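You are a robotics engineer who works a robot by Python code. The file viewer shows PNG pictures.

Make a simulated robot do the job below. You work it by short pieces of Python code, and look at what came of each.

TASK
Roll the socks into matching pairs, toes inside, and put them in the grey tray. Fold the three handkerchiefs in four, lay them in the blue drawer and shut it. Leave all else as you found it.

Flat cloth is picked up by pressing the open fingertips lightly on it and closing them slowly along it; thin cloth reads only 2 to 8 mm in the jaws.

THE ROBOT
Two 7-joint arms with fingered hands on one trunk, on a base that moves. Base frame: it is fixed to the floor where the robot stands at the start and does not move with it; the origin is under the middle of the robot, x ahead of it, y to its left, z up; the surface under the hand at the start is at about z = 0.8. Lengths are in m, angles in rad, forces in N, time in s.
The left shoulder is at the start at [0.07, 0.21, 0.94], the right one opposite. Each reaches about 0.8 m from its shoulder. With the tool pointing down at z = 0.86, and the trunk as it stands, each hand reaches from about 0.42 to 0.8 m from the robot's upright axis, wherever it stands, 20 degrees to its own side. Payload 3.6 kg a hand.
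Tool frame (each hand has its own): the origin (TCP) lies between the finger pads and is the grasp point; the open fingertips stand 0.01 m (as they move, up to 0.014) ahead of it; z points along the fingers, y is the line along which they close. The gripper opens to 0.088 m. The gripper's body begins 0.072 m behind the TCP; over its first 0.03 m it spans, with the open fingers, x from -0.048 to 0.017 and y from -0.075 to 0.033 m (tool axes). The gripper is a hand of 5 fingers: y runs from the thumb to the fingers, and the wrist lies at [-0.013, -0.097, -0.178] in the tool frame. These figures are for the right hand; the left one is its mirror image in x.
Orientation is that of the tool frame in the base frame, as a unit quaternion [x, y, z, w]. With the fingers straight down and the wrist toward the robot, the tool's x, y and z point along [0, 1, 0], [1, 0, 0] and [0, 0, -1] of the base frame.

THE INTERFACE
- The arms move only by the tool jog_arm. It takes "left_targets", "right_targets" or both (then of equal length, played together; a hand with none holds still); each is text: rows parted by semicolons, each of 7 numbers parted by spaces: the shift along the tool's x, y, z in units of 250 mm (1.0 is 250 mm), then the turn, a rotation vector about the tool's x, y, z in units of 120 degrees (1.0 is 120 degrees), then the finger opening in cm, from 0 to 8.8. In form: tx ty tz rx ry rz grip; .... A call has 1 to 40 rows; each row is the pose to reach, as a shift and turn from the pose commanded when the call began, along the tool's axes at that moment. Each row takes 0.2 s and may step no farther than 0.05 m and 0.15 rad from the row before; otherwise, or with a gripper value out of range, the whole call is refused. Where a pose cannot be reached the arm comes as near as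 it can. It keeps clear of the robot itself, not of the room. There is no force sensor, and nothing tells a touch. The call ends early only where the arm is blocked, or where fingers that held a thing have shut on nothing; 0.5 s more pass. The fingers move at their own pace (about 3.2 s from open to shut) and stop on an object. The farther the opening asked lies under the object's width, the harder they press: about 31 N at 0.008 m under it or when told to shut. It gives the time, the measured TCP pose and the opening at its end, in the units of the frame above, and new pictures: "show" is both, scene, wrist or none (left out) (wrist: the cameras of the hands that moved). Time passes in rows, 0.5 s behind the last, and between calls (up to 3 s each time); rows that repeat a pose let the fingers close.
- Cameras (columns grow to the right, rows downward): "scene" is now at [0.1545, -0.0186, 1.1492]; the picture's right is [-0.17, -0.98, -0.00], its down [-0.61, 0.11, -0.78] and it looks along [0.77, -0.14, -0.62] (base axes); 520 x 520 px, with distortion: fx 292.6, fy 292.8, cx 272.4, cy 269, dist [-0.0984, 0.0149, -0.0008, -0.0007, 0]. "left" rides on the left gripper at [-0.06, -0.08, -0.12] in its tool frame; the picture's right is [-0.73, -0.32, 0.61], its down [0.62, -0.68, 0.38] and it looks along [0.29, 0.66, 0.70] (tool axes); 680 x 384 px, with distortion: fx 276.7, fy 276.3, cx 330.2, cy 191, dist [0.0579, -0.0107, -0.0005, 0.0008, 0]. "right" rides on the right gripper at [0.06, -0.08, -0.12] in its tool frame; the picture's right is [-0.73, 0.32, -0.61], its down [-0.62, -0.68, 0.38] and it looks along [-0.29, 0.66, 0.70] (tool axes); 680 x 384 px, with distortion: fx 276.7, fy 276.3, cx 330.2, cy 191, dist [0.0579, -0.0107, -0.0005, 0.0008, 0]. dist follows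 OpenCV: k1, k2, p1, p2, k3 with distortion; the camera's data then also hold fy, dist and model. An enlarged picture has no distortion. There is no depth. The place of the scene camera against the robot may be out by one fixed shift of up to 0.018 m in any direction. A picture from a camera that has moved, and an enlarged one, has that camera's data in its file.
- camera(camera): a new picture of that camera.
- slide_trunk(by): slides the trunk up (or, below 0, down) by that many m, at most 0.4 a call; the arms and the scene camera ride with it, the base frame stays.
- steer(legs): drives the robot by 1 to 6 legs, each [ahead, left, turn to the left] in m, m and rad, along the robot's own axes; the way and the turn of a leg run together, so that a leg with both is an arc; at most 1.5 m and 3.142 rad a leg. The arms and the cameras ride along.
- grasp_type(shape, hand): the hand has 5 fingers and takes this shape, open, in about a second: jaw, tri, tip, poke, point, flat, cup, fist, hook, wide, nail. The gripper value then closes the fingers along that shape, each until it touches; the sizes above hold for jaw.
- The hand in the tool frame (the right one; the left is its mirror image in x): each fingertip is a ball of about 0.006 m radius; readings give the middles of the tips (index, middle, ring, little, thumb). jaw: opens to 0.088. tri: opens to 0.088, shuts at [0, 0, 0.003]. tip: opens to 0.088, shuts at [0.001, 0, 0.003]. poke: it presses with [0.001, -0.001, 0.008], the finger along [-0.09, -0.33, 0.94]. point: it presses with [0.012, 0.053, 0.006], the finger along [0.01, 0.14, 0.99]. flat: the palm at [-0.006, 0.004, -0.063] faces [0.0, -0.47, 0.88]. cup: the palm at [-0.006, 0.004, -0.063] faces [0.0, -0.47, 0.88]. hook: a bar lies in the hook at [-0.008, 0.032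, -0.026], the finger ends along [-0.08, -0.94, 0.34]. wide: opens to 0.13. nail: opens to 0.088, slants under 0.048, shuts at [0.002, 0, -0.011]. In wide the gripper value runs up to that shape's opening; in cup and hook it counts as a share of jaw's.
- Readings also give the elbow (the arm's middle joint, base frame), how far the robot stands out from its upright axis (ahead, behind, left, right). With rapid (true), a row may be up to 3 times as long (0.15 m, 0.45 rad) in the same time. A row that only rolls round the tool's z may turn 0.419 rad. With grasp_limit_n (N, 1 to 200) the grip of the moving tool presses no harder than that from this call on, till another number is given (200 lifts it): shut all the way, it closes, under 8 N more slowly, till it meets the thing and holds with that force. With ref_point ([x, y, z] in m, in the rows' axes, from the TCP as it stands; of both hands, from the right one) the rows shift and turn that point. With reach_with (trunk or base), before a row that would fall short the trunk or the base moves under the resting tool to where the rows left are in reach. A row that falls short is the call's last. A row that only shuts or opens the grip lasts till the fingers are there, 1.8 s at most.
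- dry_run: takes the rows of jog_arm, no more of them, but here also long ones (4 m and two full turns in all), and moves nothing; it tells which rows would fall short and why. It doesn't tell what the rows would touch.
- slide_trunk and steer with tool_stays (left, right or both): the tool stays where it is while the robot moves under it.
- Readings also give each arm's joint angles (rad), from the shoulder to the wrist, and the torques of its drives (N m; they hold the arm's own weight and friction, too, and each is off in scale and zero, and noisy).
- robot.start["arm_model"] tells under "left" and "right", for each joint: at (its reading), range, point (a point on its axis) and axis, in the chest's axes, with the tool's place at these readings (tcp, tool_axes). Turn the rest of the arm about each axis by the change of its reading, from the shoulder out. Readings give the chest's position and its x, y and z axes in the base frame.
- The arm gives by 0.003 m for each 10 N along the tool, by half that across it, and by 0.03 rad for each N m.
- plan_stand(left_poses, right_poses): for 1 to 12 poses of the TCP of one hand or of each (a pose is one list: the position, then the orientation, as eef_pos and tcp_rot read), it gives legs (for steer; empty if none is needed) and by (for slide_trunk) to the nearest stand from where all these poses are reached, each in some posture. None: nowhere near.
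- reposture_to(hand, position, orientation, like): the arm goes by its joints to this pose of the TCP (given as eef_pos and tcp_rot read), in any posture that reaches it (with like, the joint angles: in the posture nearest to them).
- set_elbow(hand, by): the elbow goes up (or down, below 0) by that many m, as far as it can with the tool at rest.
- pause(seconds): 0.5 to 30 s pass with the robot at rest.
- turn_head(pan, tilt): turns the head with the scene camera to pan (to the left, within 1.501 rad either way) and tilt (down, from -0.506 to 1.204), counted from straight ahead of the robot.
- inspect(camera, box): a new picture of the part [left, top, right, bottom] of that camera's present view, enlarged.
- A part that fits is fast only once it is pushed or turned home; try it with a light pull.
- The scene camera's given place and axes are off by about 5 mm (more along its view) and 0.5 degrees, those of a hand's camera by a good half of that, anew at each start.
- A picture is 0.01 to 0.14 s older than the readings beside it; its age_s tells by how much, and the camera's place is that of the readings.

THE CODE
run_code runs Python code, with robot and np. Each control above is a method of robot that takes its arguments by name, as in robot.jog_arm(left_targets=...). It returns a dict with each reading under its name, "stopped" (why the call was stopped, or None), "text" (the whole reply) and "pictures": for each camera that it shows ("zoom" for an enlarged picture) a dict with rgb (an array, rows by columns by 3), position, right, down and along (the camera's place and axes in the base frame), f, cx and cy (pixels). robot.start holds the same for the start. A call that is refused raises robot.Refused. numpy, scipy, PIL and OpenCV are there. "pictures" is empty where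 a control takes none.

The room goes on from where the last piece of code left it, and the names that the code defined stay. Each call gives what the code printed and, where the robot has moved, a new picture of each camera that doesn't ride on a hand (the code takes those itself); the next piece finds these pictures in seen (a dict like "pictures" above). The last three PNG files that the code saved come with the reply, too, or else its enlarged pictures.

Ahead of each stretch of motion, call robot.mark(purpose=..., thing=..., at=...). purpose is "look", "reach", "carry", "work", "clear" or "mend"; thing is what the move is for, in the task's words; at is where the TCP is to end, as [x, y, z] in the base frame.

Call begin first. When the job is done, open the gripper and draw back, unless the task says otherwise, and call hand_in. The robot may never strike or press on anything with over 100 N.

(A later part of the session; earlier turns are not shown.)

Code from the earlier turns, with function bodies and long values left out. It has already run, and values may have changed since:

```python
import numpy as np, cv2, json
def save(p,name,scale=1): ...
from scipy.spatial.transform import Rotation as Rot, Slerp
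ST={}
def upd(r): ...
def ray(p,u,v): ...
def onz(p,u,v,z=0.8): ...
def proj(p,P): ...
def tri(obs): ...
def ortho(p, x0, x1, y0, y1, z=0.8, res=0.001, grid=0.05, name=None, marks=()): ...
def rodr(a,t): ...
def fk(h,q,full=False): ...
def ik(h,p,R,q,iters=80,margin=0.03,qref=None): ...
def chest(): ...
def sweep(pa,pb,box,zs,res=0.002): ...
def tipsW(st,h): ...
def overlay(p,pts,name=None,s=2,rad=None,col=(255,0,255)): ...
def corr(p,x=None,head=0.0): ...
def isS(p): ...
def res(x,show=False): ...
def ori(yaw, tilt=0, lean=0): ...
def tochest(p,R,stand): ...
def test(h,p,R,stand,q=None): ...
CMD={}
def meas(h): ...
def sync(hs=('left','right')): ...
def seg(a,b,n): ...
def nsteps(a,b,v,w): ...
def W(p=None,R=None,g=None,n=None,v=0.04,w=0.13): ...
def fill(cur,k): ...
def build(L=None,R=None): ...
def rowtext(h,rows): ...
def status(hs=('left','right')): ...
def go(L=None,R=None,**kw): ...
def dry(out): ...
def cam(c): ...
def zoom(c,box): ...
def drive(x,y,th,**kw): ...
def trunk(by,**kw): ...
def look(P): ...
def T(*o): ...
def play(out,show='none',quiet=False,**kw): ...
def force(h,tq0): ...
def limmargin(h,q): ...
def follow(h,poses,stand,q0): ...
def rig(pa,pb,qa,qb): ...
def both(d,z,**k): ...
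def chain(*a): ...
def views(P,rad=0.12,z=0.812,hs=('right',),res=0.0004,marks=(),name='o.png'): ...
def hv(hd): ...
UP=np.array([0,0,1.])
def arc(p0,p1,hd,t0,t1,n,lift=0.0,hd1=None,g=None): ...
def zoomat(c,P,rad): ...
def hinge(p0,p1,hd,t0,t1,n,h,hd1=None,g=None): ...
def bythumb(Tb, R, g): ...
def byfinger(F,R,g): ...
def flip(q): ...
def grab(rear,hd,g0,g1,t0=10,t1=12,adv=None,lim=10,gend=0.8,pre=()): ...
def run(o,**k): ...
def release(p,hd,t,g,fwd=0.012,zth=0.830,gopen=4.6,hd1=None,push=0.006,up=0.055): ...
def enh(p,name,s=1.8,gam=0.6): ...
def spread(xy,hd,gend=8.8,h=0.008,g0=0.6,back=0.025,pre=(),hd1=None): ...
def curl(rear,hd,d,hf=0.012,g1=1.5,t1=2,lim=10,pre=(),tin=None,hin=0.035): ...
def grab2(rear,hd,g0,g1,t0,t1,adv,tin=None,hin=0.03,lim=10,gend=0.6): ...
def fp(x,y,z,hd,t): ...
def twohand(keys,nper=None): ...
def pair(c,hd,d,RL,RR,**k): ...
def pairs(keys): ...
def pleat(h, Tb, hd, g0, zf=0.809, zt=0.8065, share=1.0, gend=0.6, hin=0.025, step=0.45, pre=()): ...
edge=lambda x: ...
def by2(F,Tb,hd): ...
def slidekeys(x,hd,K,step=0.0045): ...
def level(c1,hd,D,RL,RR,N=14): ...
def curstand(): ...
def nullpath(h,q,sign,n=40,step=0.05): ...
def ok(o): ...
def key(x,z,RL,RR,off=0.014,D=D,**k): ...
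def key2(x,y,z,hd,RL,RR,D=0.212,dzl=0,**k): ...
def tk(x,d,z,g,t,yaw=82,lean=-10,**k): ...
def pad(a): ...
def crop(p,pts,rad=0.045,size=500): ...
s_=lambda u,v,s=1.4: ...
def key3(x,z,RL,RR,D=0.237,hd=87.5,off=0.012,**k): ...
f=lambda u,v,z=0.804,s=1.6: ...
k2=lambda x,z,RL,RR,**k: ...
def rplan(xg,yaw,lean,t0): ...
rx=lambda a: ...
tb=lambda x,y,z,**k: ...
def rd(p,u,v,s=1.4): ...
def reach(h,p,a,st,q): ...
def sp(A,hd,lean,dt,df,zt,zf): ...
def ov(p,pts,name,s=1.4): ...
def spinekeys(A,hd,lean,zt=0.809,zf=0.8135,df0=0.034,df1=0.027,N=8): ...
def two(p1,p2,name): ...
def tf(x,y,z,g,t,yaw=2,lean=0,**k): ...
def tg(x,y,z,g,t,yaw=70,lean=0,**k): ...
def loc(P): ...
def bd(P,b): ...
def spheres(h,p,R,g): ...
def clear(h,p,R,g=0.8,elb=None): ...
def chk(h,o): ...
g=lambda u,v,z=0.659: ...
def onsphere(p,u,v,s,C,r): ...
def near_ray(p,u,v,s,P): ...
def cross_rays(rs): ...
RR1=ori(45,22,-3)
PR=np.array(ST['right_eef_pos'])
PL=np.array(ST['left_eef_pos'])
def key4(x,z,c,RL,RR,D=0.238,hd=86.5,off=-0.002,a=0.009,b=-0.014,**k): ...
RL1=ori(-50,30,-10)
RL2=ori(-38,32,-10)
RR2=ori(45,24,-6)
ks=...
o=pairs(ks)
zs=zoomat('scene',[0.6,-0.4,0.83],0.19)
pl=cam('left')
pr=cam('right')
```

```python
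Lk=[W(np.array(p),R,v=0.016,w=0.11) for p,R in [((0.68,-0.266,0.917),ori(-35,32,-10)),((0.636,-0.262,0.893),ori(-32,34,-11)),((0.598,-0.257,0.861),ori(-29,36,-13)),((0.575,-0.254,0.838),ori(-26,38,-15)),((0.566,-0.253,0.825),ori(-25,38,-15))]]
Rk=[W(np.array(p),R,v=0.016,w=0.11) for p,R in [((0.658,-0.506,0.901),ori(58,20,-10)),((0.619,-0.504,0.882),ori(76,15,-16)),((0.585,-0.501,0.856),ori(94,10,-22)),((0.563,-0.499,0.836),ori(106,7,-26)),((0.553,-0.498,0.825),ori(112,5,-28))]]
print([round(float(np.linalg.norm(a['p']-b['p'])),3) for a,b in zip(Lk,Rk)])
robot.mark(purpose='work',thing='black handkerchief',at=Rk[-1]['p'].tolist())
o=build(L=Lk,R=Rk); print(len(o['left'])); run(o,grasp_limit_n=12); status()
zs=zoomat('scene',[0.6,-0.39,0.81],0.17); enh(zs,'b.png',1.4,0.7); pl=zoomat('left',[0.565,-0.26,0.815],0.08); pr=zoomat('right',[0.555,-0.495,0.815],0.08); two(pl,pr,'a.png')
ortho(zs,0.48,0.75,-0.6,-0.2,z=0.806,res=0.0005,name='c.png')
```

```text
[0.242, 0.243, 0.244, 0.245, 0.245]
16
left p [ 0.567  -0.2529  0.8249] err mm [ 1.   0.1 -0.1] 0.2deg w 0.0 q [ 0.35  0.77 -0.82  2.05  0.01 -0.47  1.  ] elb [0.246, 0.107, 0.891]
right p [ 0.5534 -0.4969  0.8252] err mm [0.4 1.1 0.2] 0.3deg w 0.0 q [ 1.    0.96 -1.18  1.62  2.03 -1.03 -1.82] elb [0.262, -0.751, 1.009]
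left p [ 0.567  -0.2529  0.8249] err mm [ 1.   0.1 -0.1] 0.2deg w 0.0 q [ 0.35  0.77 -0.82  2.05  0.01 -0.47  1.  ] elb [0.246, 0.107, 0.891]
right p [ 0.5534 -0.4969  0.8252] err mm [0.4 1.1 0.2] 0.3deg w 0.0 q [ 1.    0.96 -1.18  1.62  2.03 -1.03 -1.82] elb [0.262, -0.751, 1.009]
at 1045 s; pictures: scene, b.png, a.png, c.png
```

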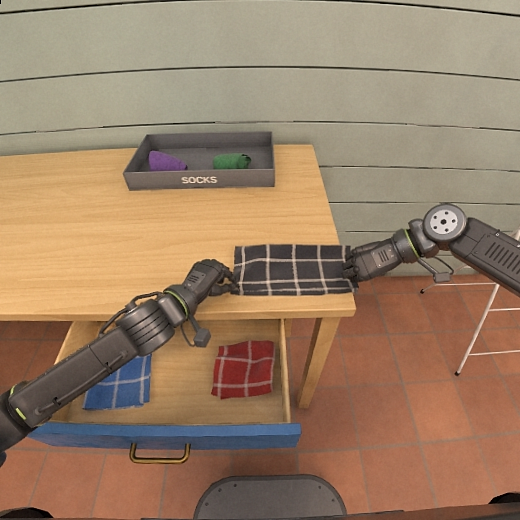

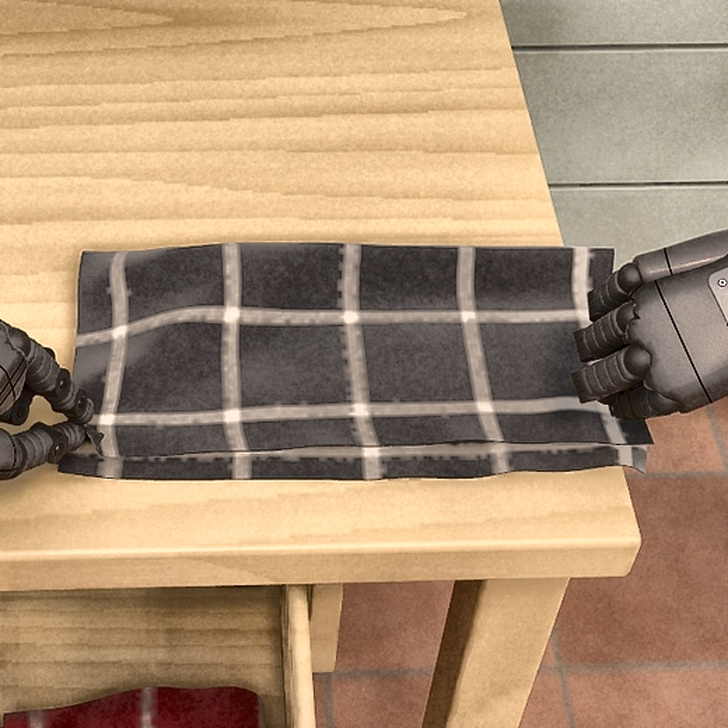

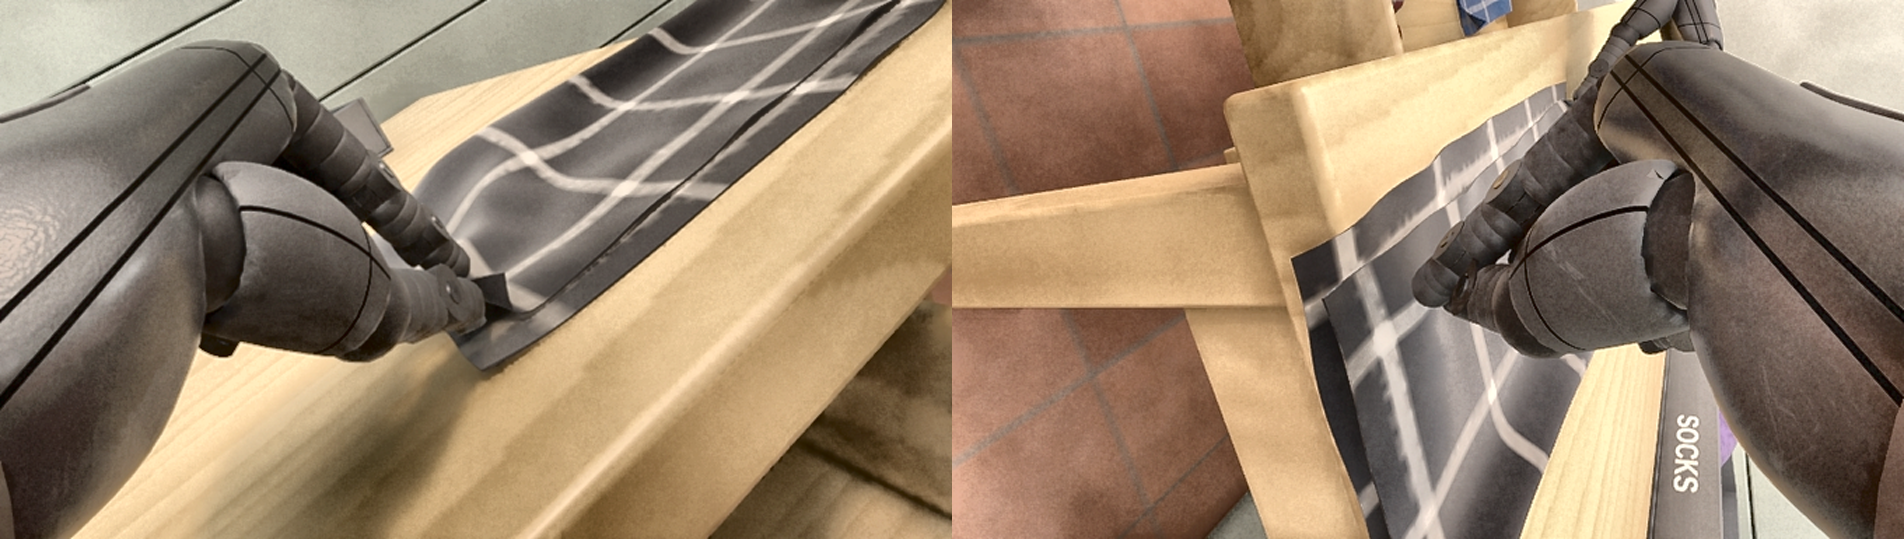

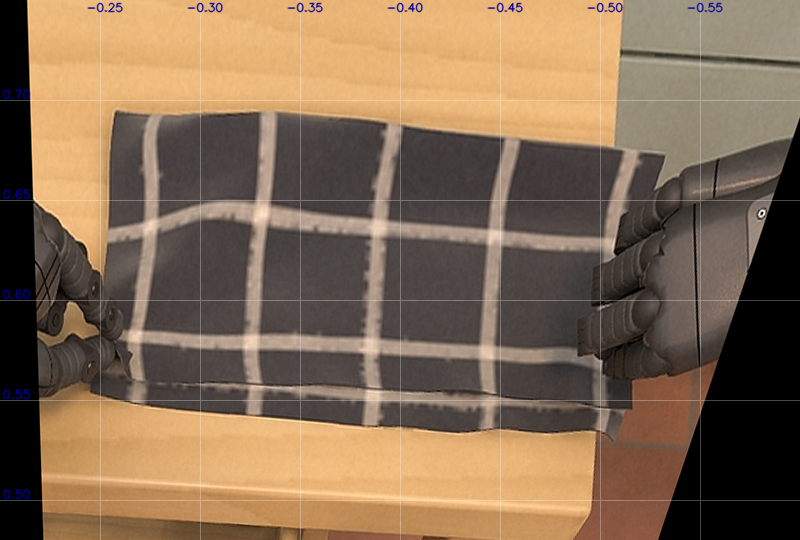

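```python
print(tipsW(ST,'left')[[0,4]], tipsW(ST,'right')[[0,4]])
```

```text
[[ 0.5688 -0.2576  0.824 ]
 [ 0.5633 -0.2517  0.8173]] [[ 0.5529 -0.5018  0.8227]
 [ 0.5586 -0.4949  0.8283]]
at 1045 s; pictures: none, as the robot has not moved
```

```python
robot.mark(purpose='clear',thing='black handkerchief',at=[0.53,-0.15,0.90])
Lk=[W(np.array([0.555,-0.2485,0.8235]),v=0.005),W(np.array([0.553,-0.246,0.8255]),g=2.2,n=4),W(np.array([0.547,-0.215,0.83]),v=0.012),W(np.array([0.53,-0.15,0.90]),ori(-35,36,-10),g=3,v=0.03)]
Rk=[W(np.array([0.555,-0.505,0.84]),v=0.01),W(np.array([0.565,-0.535,0.855]),ori(100,18,-22),g=2.5,n=4),W(np.array([0.575,-0.56,0.85]),ori(92,28,-16),g=4,v=0.02),W(np.array([0.585,-0.585,0.835]),ori(84,42,-10),g=6.5,v=0.03)]
o=build(L=Lk,R=Rk); run(o,grasp_limit_n=12)
upd(robot.grasp_type(shape='jaw',hand='right')); CMD['right'][2]=8.8; status()
zs=zoomat('scene',[0.6,-0.39,0.81],0.17); pl=zoomat('left',[0.6,-0.33,0.805],0.12); pr=zoomat('right',[0.6,-0.51,0.805],0.1); two(pl,pr,'a.png')
ortho(zs,0.48,0.75,-0.6,-0.2,z=0.806,res=0.0005,name='c.png')
```

```text
left p [ 0.5309 -0.1492  0.9   ] err mm [0.9 0.8 0. ] 0.2deg w 0.0292 q [ 0.47  1.33 -0.83  2.26  0.38 -0.23  0.99] elb [0.213, 0.204, 1.031]
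right p [ 0.5851 -0.5837  0.8349] err mm [ 0.1  1.3 -0.1] 0.3deg w 0.0651 q [ 0.85  0.88 -0.96  1.01  2.62 -1.33 -1.89] elb [0.264, -0.735, 0.977]
left p [ 0.5309 -0.1493  0.9   ] err mm [0.9 0.7 0. ] 0.1deg w 0.0292 q [ 0.47  1.33 -0.83  2.26  0.37 -0.23  0.99] elb [0.213, 0.204, 1.031]
right p [ 0.585  -0.5838  0.8352] err mm [0.  1.2 0.2] 0.4deg w 0.0858 q [ 0.85  0.88 -0.96  1.01  2.62 -1.32 -1.89] elb [0.264, -0.735, 0.977]
at 1049 s; pictures: scene, a.png, c.png
```

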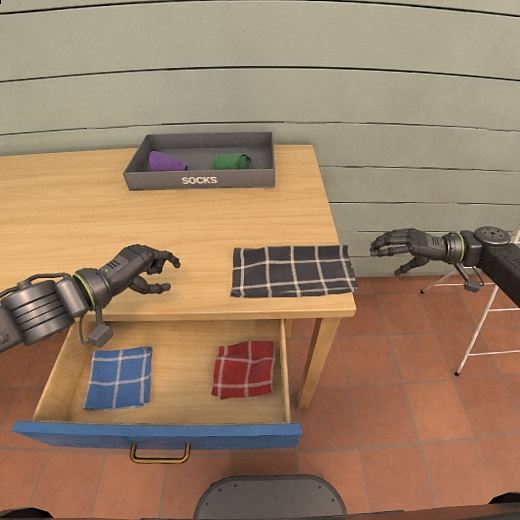

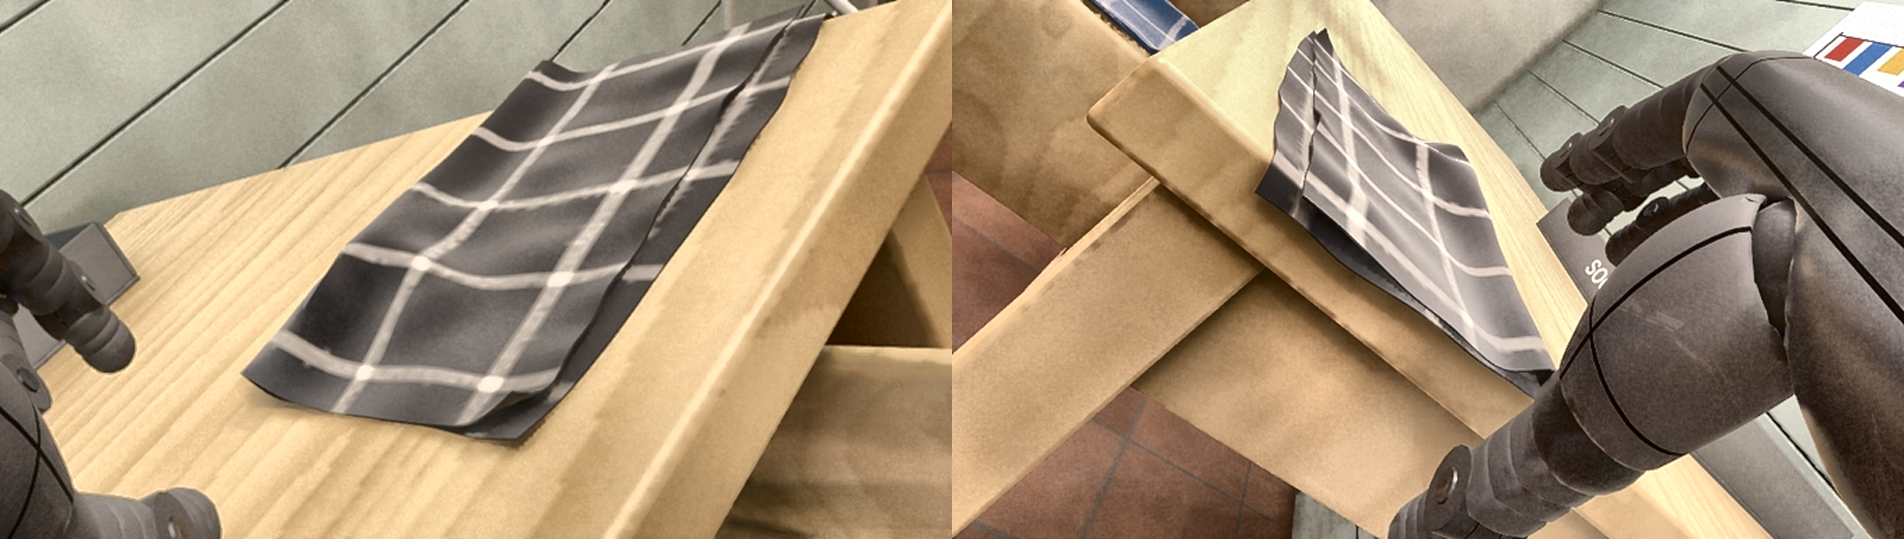

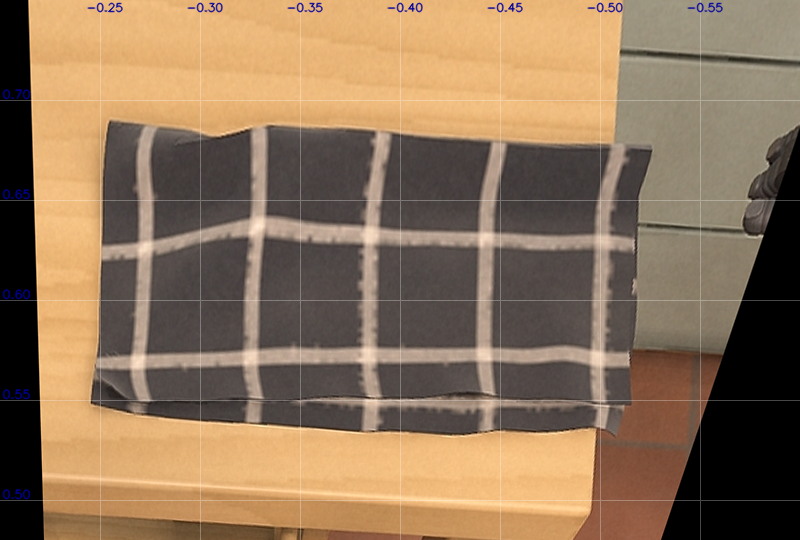

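```python
A2=np.array([0.604,edge(0.604)])
def spk(dt,df,zt,zf,hd=84,lean=-10,**k):
    p,R,g=sp(A2,hd,lean,dt,df,zt,zf); return W(p,R,g,**k)
ks=[spk(-0.042,0.024,0.775,0.832,v=0.02),spk(-0.034,0.029,0.765,0.817,v=0.008),spk(-0.034,0.029,0.760,0.8092,v=0.004),spk(-0.026,0.013,0.762,0.8092,v=0.004,w=0.06)]
for k in ks: print(np.round(k['p'],4),round(k['g'],2),np.round(np.degrees(np.arcsin(k['R'][2,1])),1))
o=build(R=ks); chk('right',o); print(len(o['right']))
print(robot.dry_run(right_targets=rowtext('right',o['right']))['text'][:300])
print(robot.start['arm_model']['right']['range'])
```

```text
[ 0.6025 -0.5144  0.8054] 7.47 40.8
[ 0.6031 -0.5078  0.7929] 6.92 39.5
[ 0.6031 -0.5078  0.7865] 6.74 38.0
[ 0.6027 -0.5122  0.7872] 4.87 50.4
ik 0 qend [ 0.8   0.62 -0.94  0.79  2.67 -1.34 -2.02] clear [((30, 'knuck', 'table'), 10), ((30, 'knuck', 'table'), 11)]
12
every row is in reach
right fingertips at the last pose, as now bent (base frame): [[0.603, -0.477, 0.822], [0.616, -0.481, 0.821], [0.629, -0.488, 0.823], [0.638, -0.503, 0.83], [0.601, -0.542, 0.748]]
[[-1.15192, 2.96706], [-0.40143, 2.56563], [-2.56563, 2.56563], [0.03491, 2.51327], [-2.86234, 2.86234], [-1.41372, 1.41372], [-3.00197, 3.00197]]
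at 1049 s; pictures: scene
```

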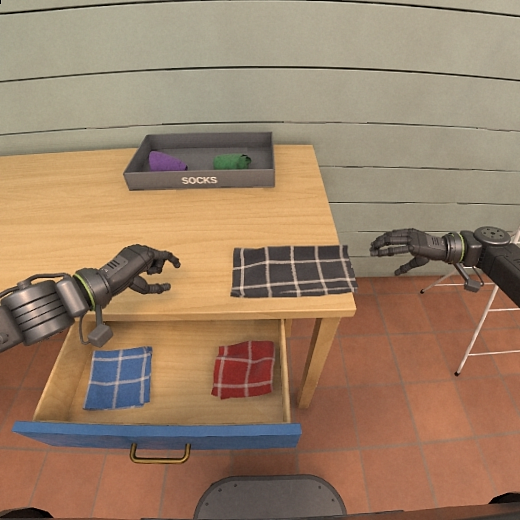

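```python
Rq=ori(84,45,-11); gq=5.0
def byfinger(F,R,g): return np.array(F)-R[:,1]*(g/200+0.006)-R[:,2]*0.0025
def Fp(d,z): return np.array([*(A2+d*hv(84)[:2]),z])
robot.mark(purpose='work',thing='black handkerchief',at=byfinger(Fp(0.013,0.8095),Rq,gq).tolist())
ks=[W(byfinger(Fp(-0.005,0.832),Rq,6.5),Rq,6.5,v=0.02),W(byfinger(Fp(0.029,0.821),Rq,gq),Rq,gq,v=0.012),W(byfinger(Fp(0.029,0.8095),Rq,gq),v=0.004),W(n=1),W(byfinger(Fp(0.012,0.8095),Rq,gq),v=0.004)]
o=build(R=ks); run(o,grasp_limit_n=12); print(tipsW(ST,'right'))
zs=zoomat('scene',[0.6,-0.39,0.81],0.17); pl=zoomat('scene',[0.6,-0.51,0.805],0.08); pr=zoomat('right',[0.6,-0.51,0.805],0.08); two(pl,pr,'a.png')
ortho(zs,0.48,0.75,-0.6,-0.2,z=0.806,res=0.0005,name='c.png')
```

```text
right p [ 0.6032 -0.5143  0.7892] err mm [ 0.9  1.1 -0.1] 0.3deg w 0.0496 q [ 0.75  0.68 -0.85  0.94  2.52 -1.25 -1.94] elb [0.281, -0.692, 0.934]
[[ 0.6018 -0.4895  0.8084]
 [ 0.6153 -0.4922  0.81  ]
 [ 0.6275 -0.4986  0.8141]
 [ 0.6373 -0.5058  0.8247]
 [ 0.6012 -0.5337  0.7653]]
at 1053 s; pictures: scene, a.png, c.png
```

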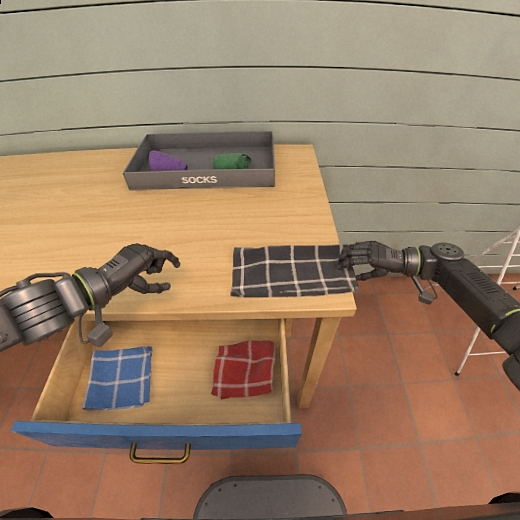

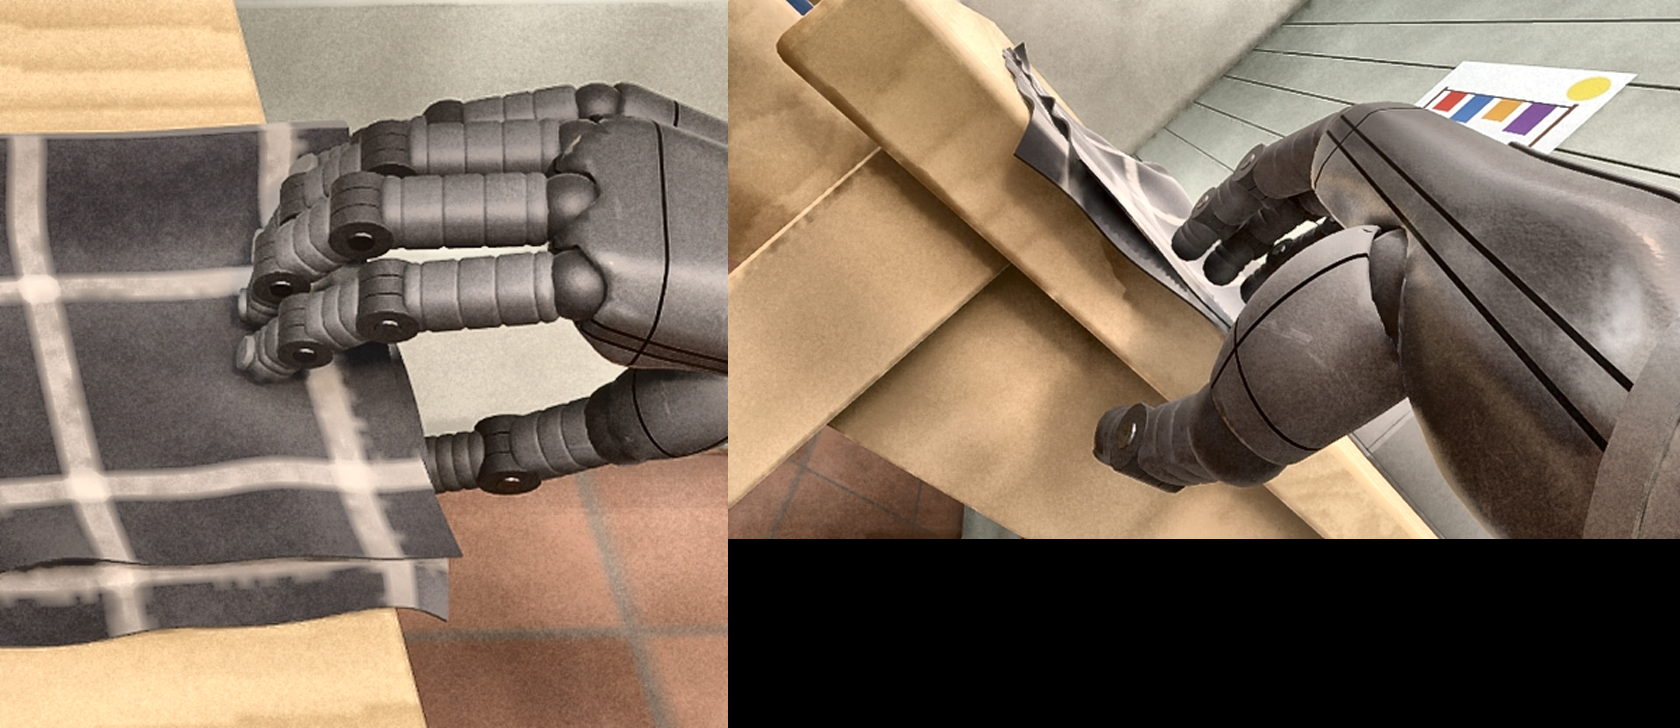

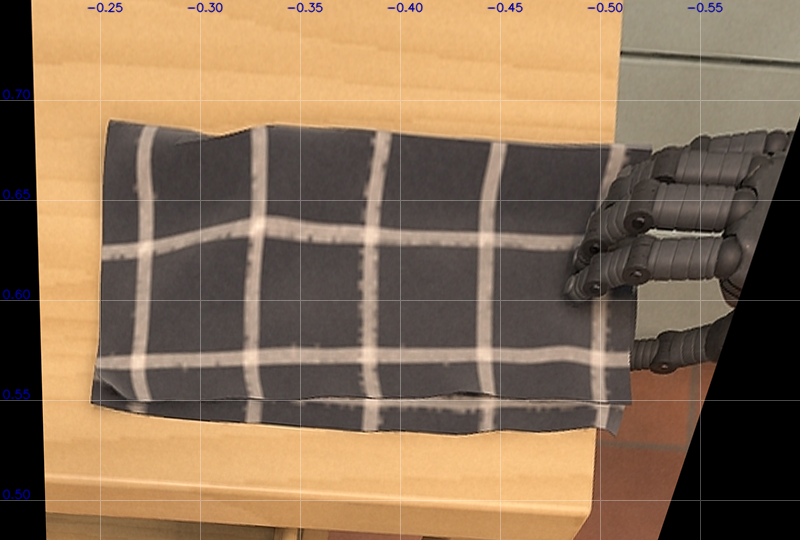

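```python
robot.mark(purpose='work',thing='black handkerchief',at=byfinger(Fp(0.013,0.8065),Rq,gq).tolist())
ks=[W(byfinger(Fp(0.02,0.817),Rq,gq),v=0.008),W(byfinger(Fp(0.030,0.814),Rq,gq),v=0.008),W(byfinger(Fp(0.030,0.8062),Rq,gq),v=0.004),W(n=1),W(byfinger(Fp(0.013,0.8062),Rq,gq),v=0.004)]
o=build(R=ks); run(o,grasp_limit_n=12); print(tipsW(ST,'right'))
zs=zoomat('scene',[0.6,-0.39,0.81],0.17); pl=zoomat('scene',[0.6,-0.51,0.805],0.08); pr=zoomat('right',[0.6,-0.51,0.805],0.08); two(pl,pr,'a.png')
ortho(zs,0.48,0.75,-0.6,-0.2,z=0.806,res=0.0005,name='c.png')
```

```text
right p [ 0.6025 -0.5124  0.7866] err mm [0.1 2.  0.6] 0.3deg w 0.05 q [ 0.74  0.67 -0.83  0.94  2.51 -1.25 -1.94] elb [0.28, -0.69, 0.932]
[[ 0.6004 -0.4872  0.8069]
 [ 0.6146 -0.4903  0.8074]
 [ 0.6268 -0.4967  0.8115]
 [ 0.6366 -0.5039  0.8221]
 [ 0.6005 -0.5318  0.7627]]
at 1056 s; pictures: scene, a.png, c.png
```

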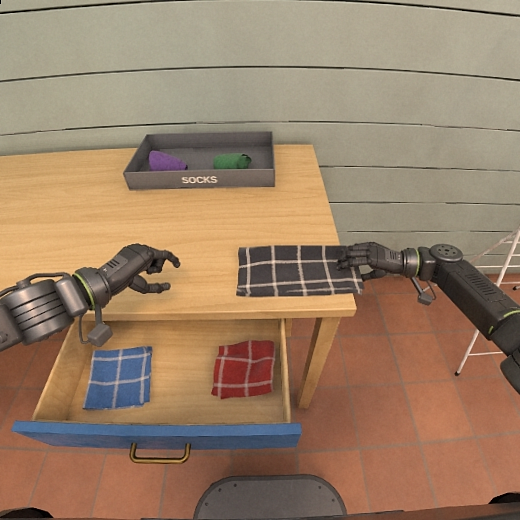

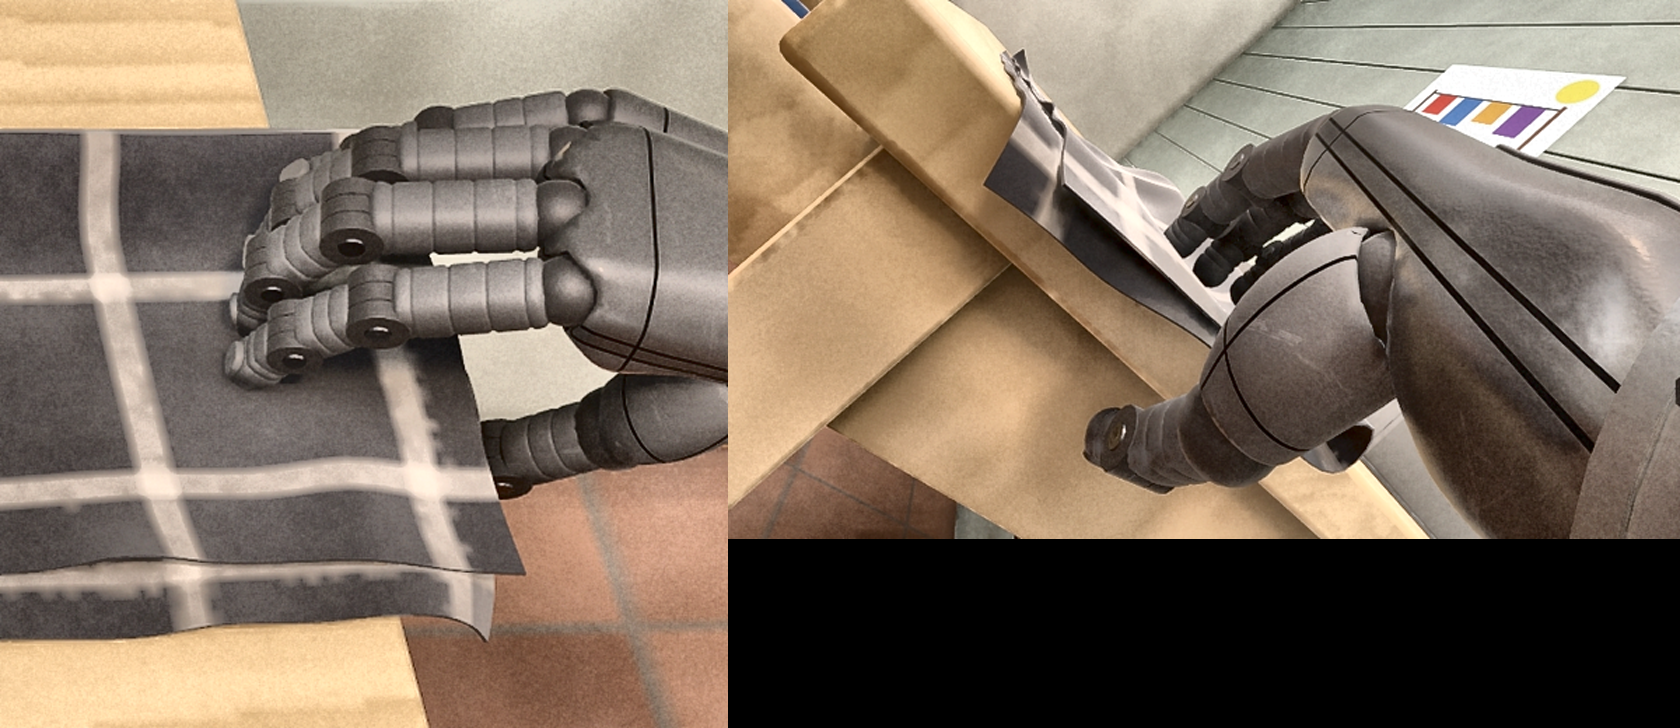

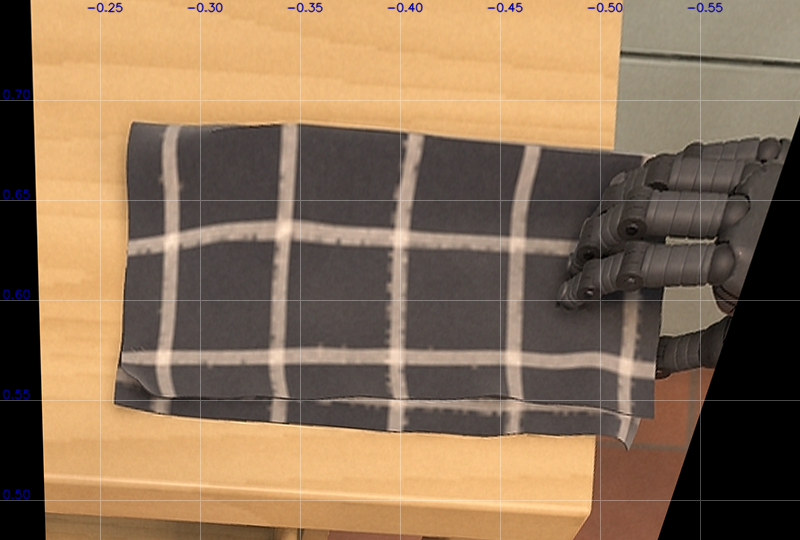

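```python
ks=[tk(0.602,-0.024,0.769,5.0,45,yaw=84,lean=-11,v=0.006),tk(0.603,-0.0105,0.770,5.0,46,yaw=84,lean=-11,v=0.008),tk(0.603,-0.0102,0.789,3.4,49,yaw=84,lean=-11,v=0.006),tk(0.603,-0.0100,0.802,1.6,51,yaw=84,lean=-11,v=0.006),tk(0.603,-0.009,0.809,0.0,52,yaw=84,lean=-11,n=3),W(n=2)]
robot.mark(purpose='reach',thing='black handkerchief',at=ks[-2]['p'].tolist())
o=build(R=ks); chk('right',o); run(o,grasp_limit_n=12); print(tipsW(ST,'right'))
pl=zoomat('scene',[0.6,-0.51,0.805],0.08); pr=zoomat('right',[0.6,-0.51,0.815],0.06); two(pl,pr,'a.png')
```

```text
ik 0 qend [ 0.73  0.66 -0.79  0.93  2.58 -1.3  -1.92] clear [((32, 'knuck', 'table'), 0), ((35, 'knuck', 'table'), 1)]
right p [ 0.6036 -0.5087  0.8154] err mm [0.7 1.6 0.1] 0.4deg w 0.0 q [ 0.74  0.67 -0.8   0.96  2.6  -1.29 -1.92] elb [0.279, -0.69, 0.932]
[[ 0.5994 -0.5032  0.8157]
 [ 0.6137 -0.5081  0.8141]
 [ 0.6254 -0.5137  0.8166]
 [ 0.6353 -0.526   0.8263]
 [ 0.6033 -0.5134  0.8045]]
at 1060 s; pictures: scene, a.png
```

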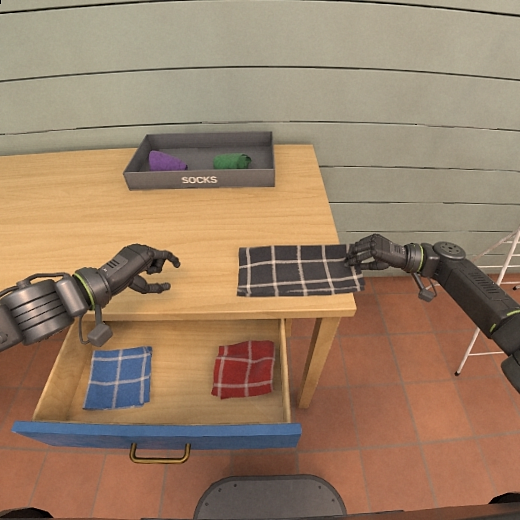

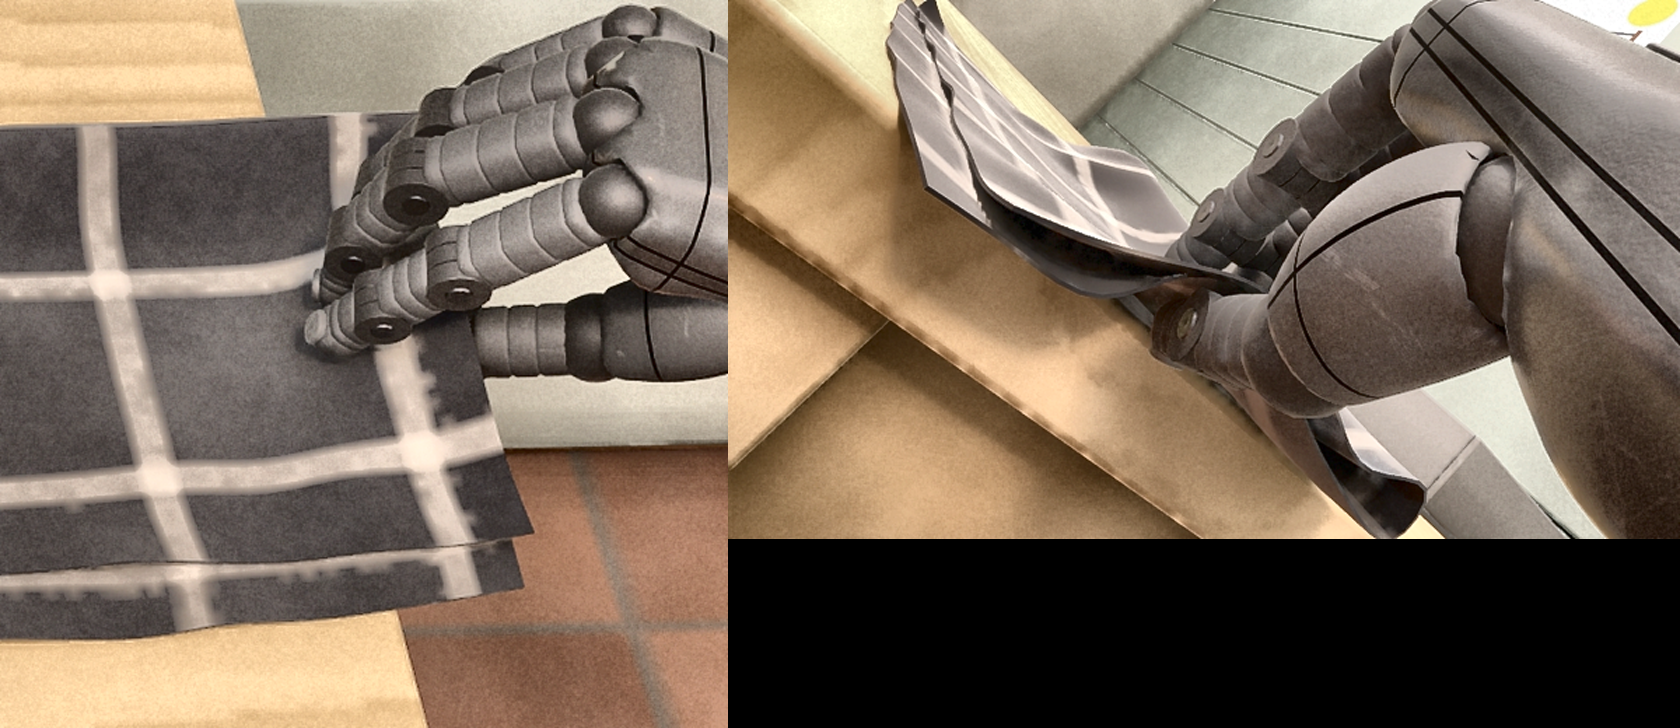

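```python
Rg=CMD['right'][1].copy(); P0=CMD['right'][0].copy()
rx=lambda a:Rot.from_rotvec(np.radians(a)*hv(-3.4)).as_matrix()@Rg
ks=[]
for y,z,a in [(-0.503,0.835,-5),(-0.485,0.865,-15),(-0.455,0.89,-28),(-0.415,0.90,-42),(-0.372,0.892,-56),(-0.338,0.872,-68),(-0.314,0.85,-76),(-0.303,0.836,-80)]:
    ks.append(W(np.array([P0[0]+0.06*(y-P0[1]),y,z]),rx(a),v=0.016,w=0.11))
robot.mark(purpose='work',thing='black handkerchief',at=ks[-1]['p'].tolist())
o=build(R=ks); chk('right',o); print(len(o['right'])); run(o,grasp_limit_n=12); print(tipsW(ST,'right'))
zs=zoomat('scene',[0.61,-0.33,0.81],0.12); pl=zoomat('left',[0.61,-0.3,0.815],0.09); pr=zoomat('right',[0.61,-0.3,0.815],0.09); two(pl,pr,'a.png'); enh(zs,'b.png',1.4,0.7)
ortho(zs,0.48,0.75,-0.5,-0.2,z=0.806,res=0.0005,name='c.png')
```

```text
ik 0 qend [ 1.48  0.12 -1.66  1.21  1.42 -1.21 -0.56] clear [((43, 'knuck', 'table'), 21), ((51, 'knuck', 'table'), 20)]
22
right p [ 0.6155 -0.3011  0.8363] err mm [0.2 1.9 0.3] 0.2deg w 0.0 q [ 1.48  0.14 -1.66  1.24  1.4  -1.22 -0.55] elb [0.411, -0.537, 1.075]
[[ 0.6102 -0.3002  0.8304]
 [ 0.6255 -0.301   0.8332]
 [ 0.6375 -0.3018  0.8402]
 [ 0.6485 -0.2948  0.8535]
 [ 0.6138 -0.3103  0.8378]]
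at 1065 s; pictures: scene, a.png, b.png, c.png
```

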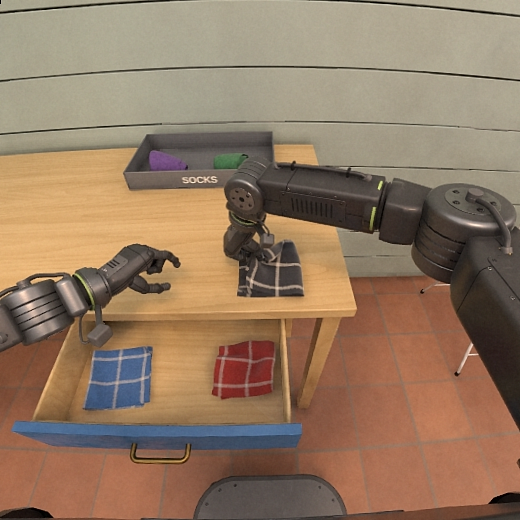

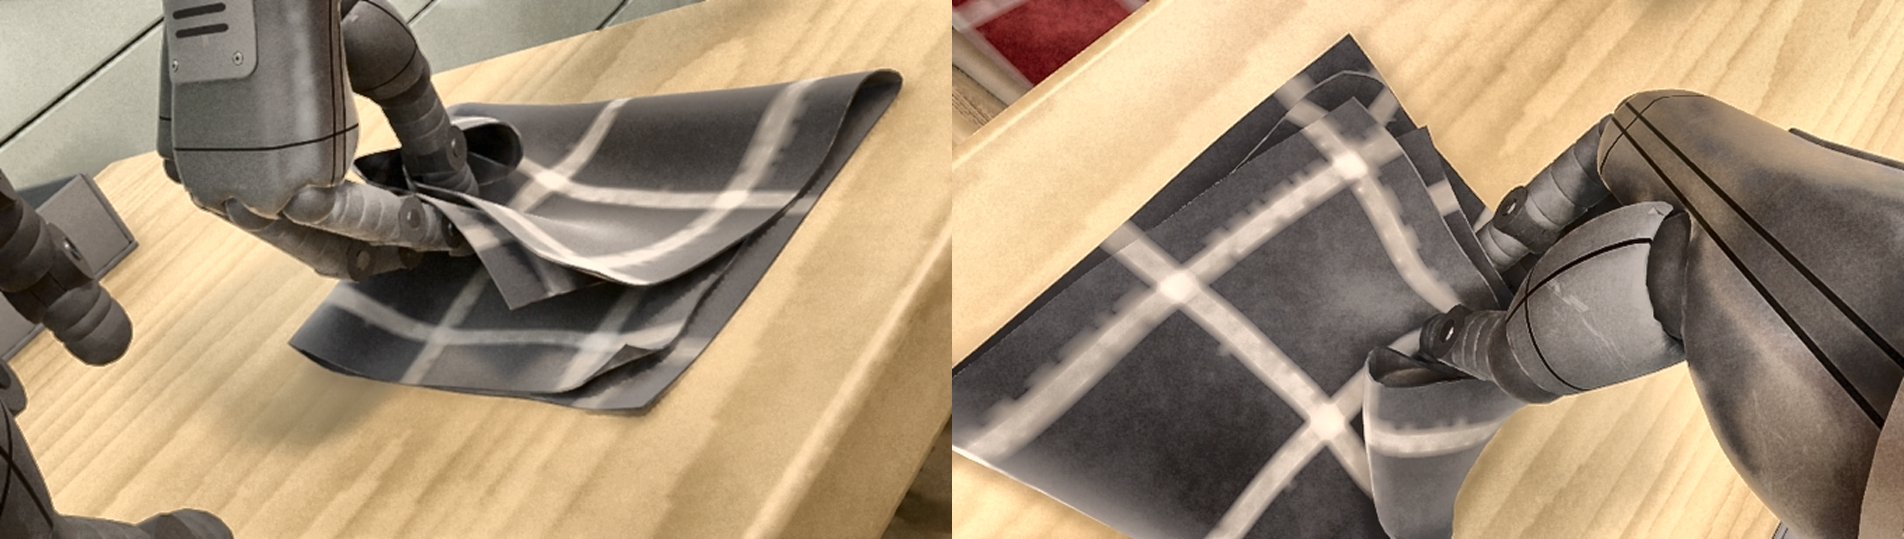

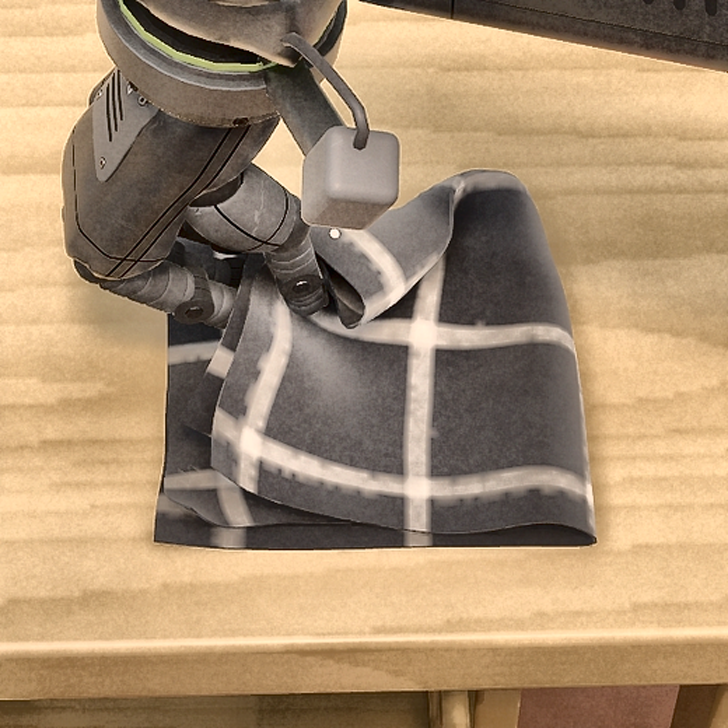

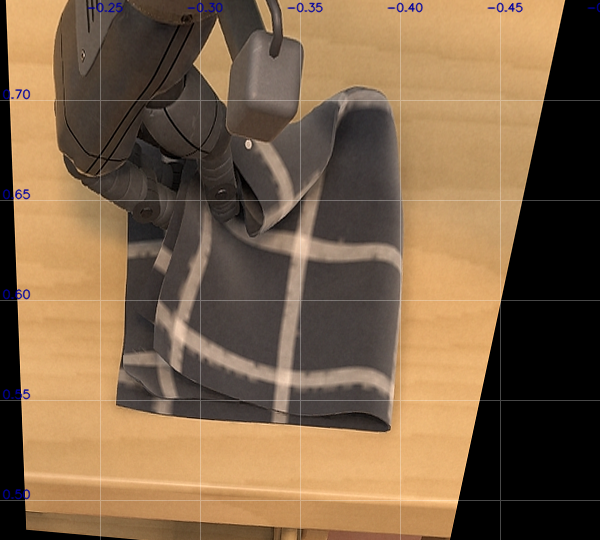

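```python
Rf=CMD['right'][1].copy(); Tb0=np.array([0.615,-0.306,0.839])
robot.mark(purpose='clear',thing='black handkerchief',at=[0.62,-0.26,0.86])
ks=[W(CMD['right'][0]+np.array([0.001,0.006,-0.001]),v=0.004),W(bythumb(Tb0+[0,0.001,0.002],Rf,2.0),g=2.0,n=4),W(bythumb(Tb0+[0.002,0.006,0.006],Rf,3.6),g=3.6,n=3),W(bythumb(Tb0+[0.004,0.02,0.012],Rf,4.4),g=4.4,n=3),W(bythumb(Tb0+[0.004,0.024,0.03],Rf,4.4),v=0.01)]
o=build(R=ks); run(o,grasp_limit_n=12); print(tipsW(ST,'right'))
zs=zoomat('scene',[0.61,-0.33,0.81],0.12); pl=zoomat('left',[0.62,-0.31,0.815],0.09); pr=zoomat('right',[0.62,-0.32,0.815],0.09); two(pl,pr,'a.png'); enh(zs,'b.png',1.4,0.7)
```

```text
right p [ 0.6215 -0.2542  0.857 ] err mm [ 0.6  1.8 -0.4] 0.2deg w 0.0429 q [ 1.5  -0.02 -1.61  1.08  1.42 -1.26 -0.56] elb [0.413, -0.49, 1.082]
[[ 0.6203 -0.2311  0.8405]
 [ 0.633  -0.231   0.8431]
 [ 0.6466 -0.2282  0.8478]
 [ 0.6567 -0.222   0.8595]
 [ 0.6204 -0.2819  0.869 ]]
at 1068 s; pictures: scene, a.png, b.png
```

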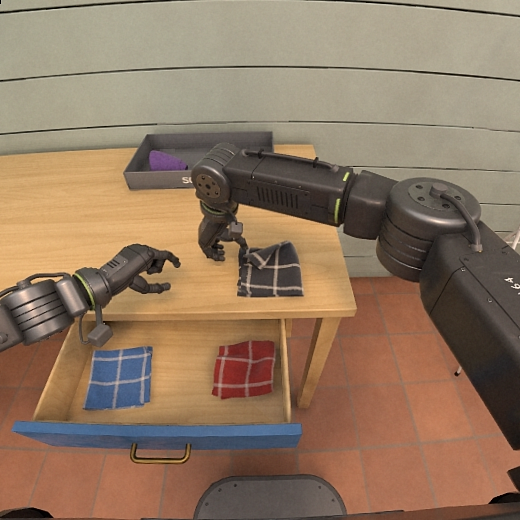

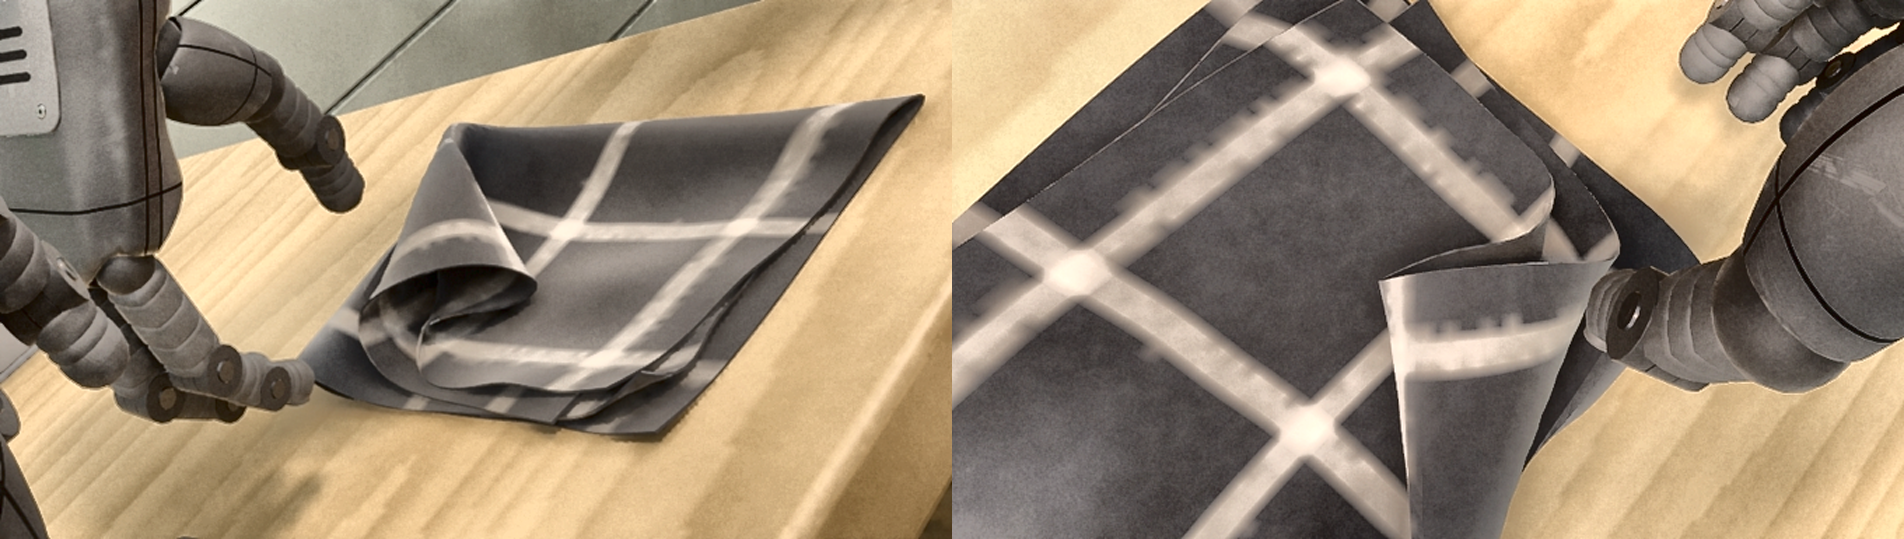

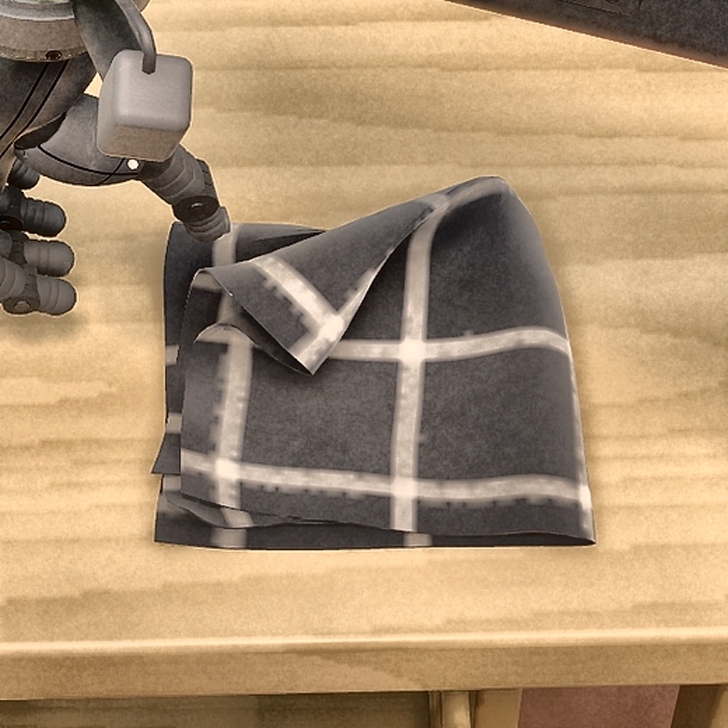

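```python
tip=T((zs,313,374,1.4),(pl,537,285,1.4),(pr,1381-952,280,1.4))
T((zs,412,351,1.4),(pl,567,232,1.4),(pr,1303-952,432,1.4))
T((zs,330,330,1.4),(pr,1402-952,365,1.4))
T((zs,492,180,1.4),(pl,452,127,1.4))
T((zs,200,272,1.4),(pl,366,305,1.4),(pr,1615-952,255,1.4))
T((zs,227,468,1.4),(pl,600,358,1.4),(pr,1345-952,76,1.4))
T((zs,405,492,1.4),(pl,745,229,1.4),(pr,1080-952,275,1.4))
```

```text
[ 0.6063 -0.3129  0.8084] [3.  1.8 2.5]
[ 0.6166 -0.3475  0.8051] [3.3 2.5 3.6]
[ 0.6086 -0.3187  0.8328] [1.6 1.6]
[ 0.6675 -0.3784  0.836 ] [1.1 1.1]
[ 0.6382 -0.2783  0.8288] [2.5 1.6 1.4]
[ 0.5709 -0.2824  0.8056] [3.3 2.1 2.2]
[ 0.5586 -0.3392  0.8038] [3.  2.6 2.4]
at 1068 s; pictures: none, as the robot has not moved
```

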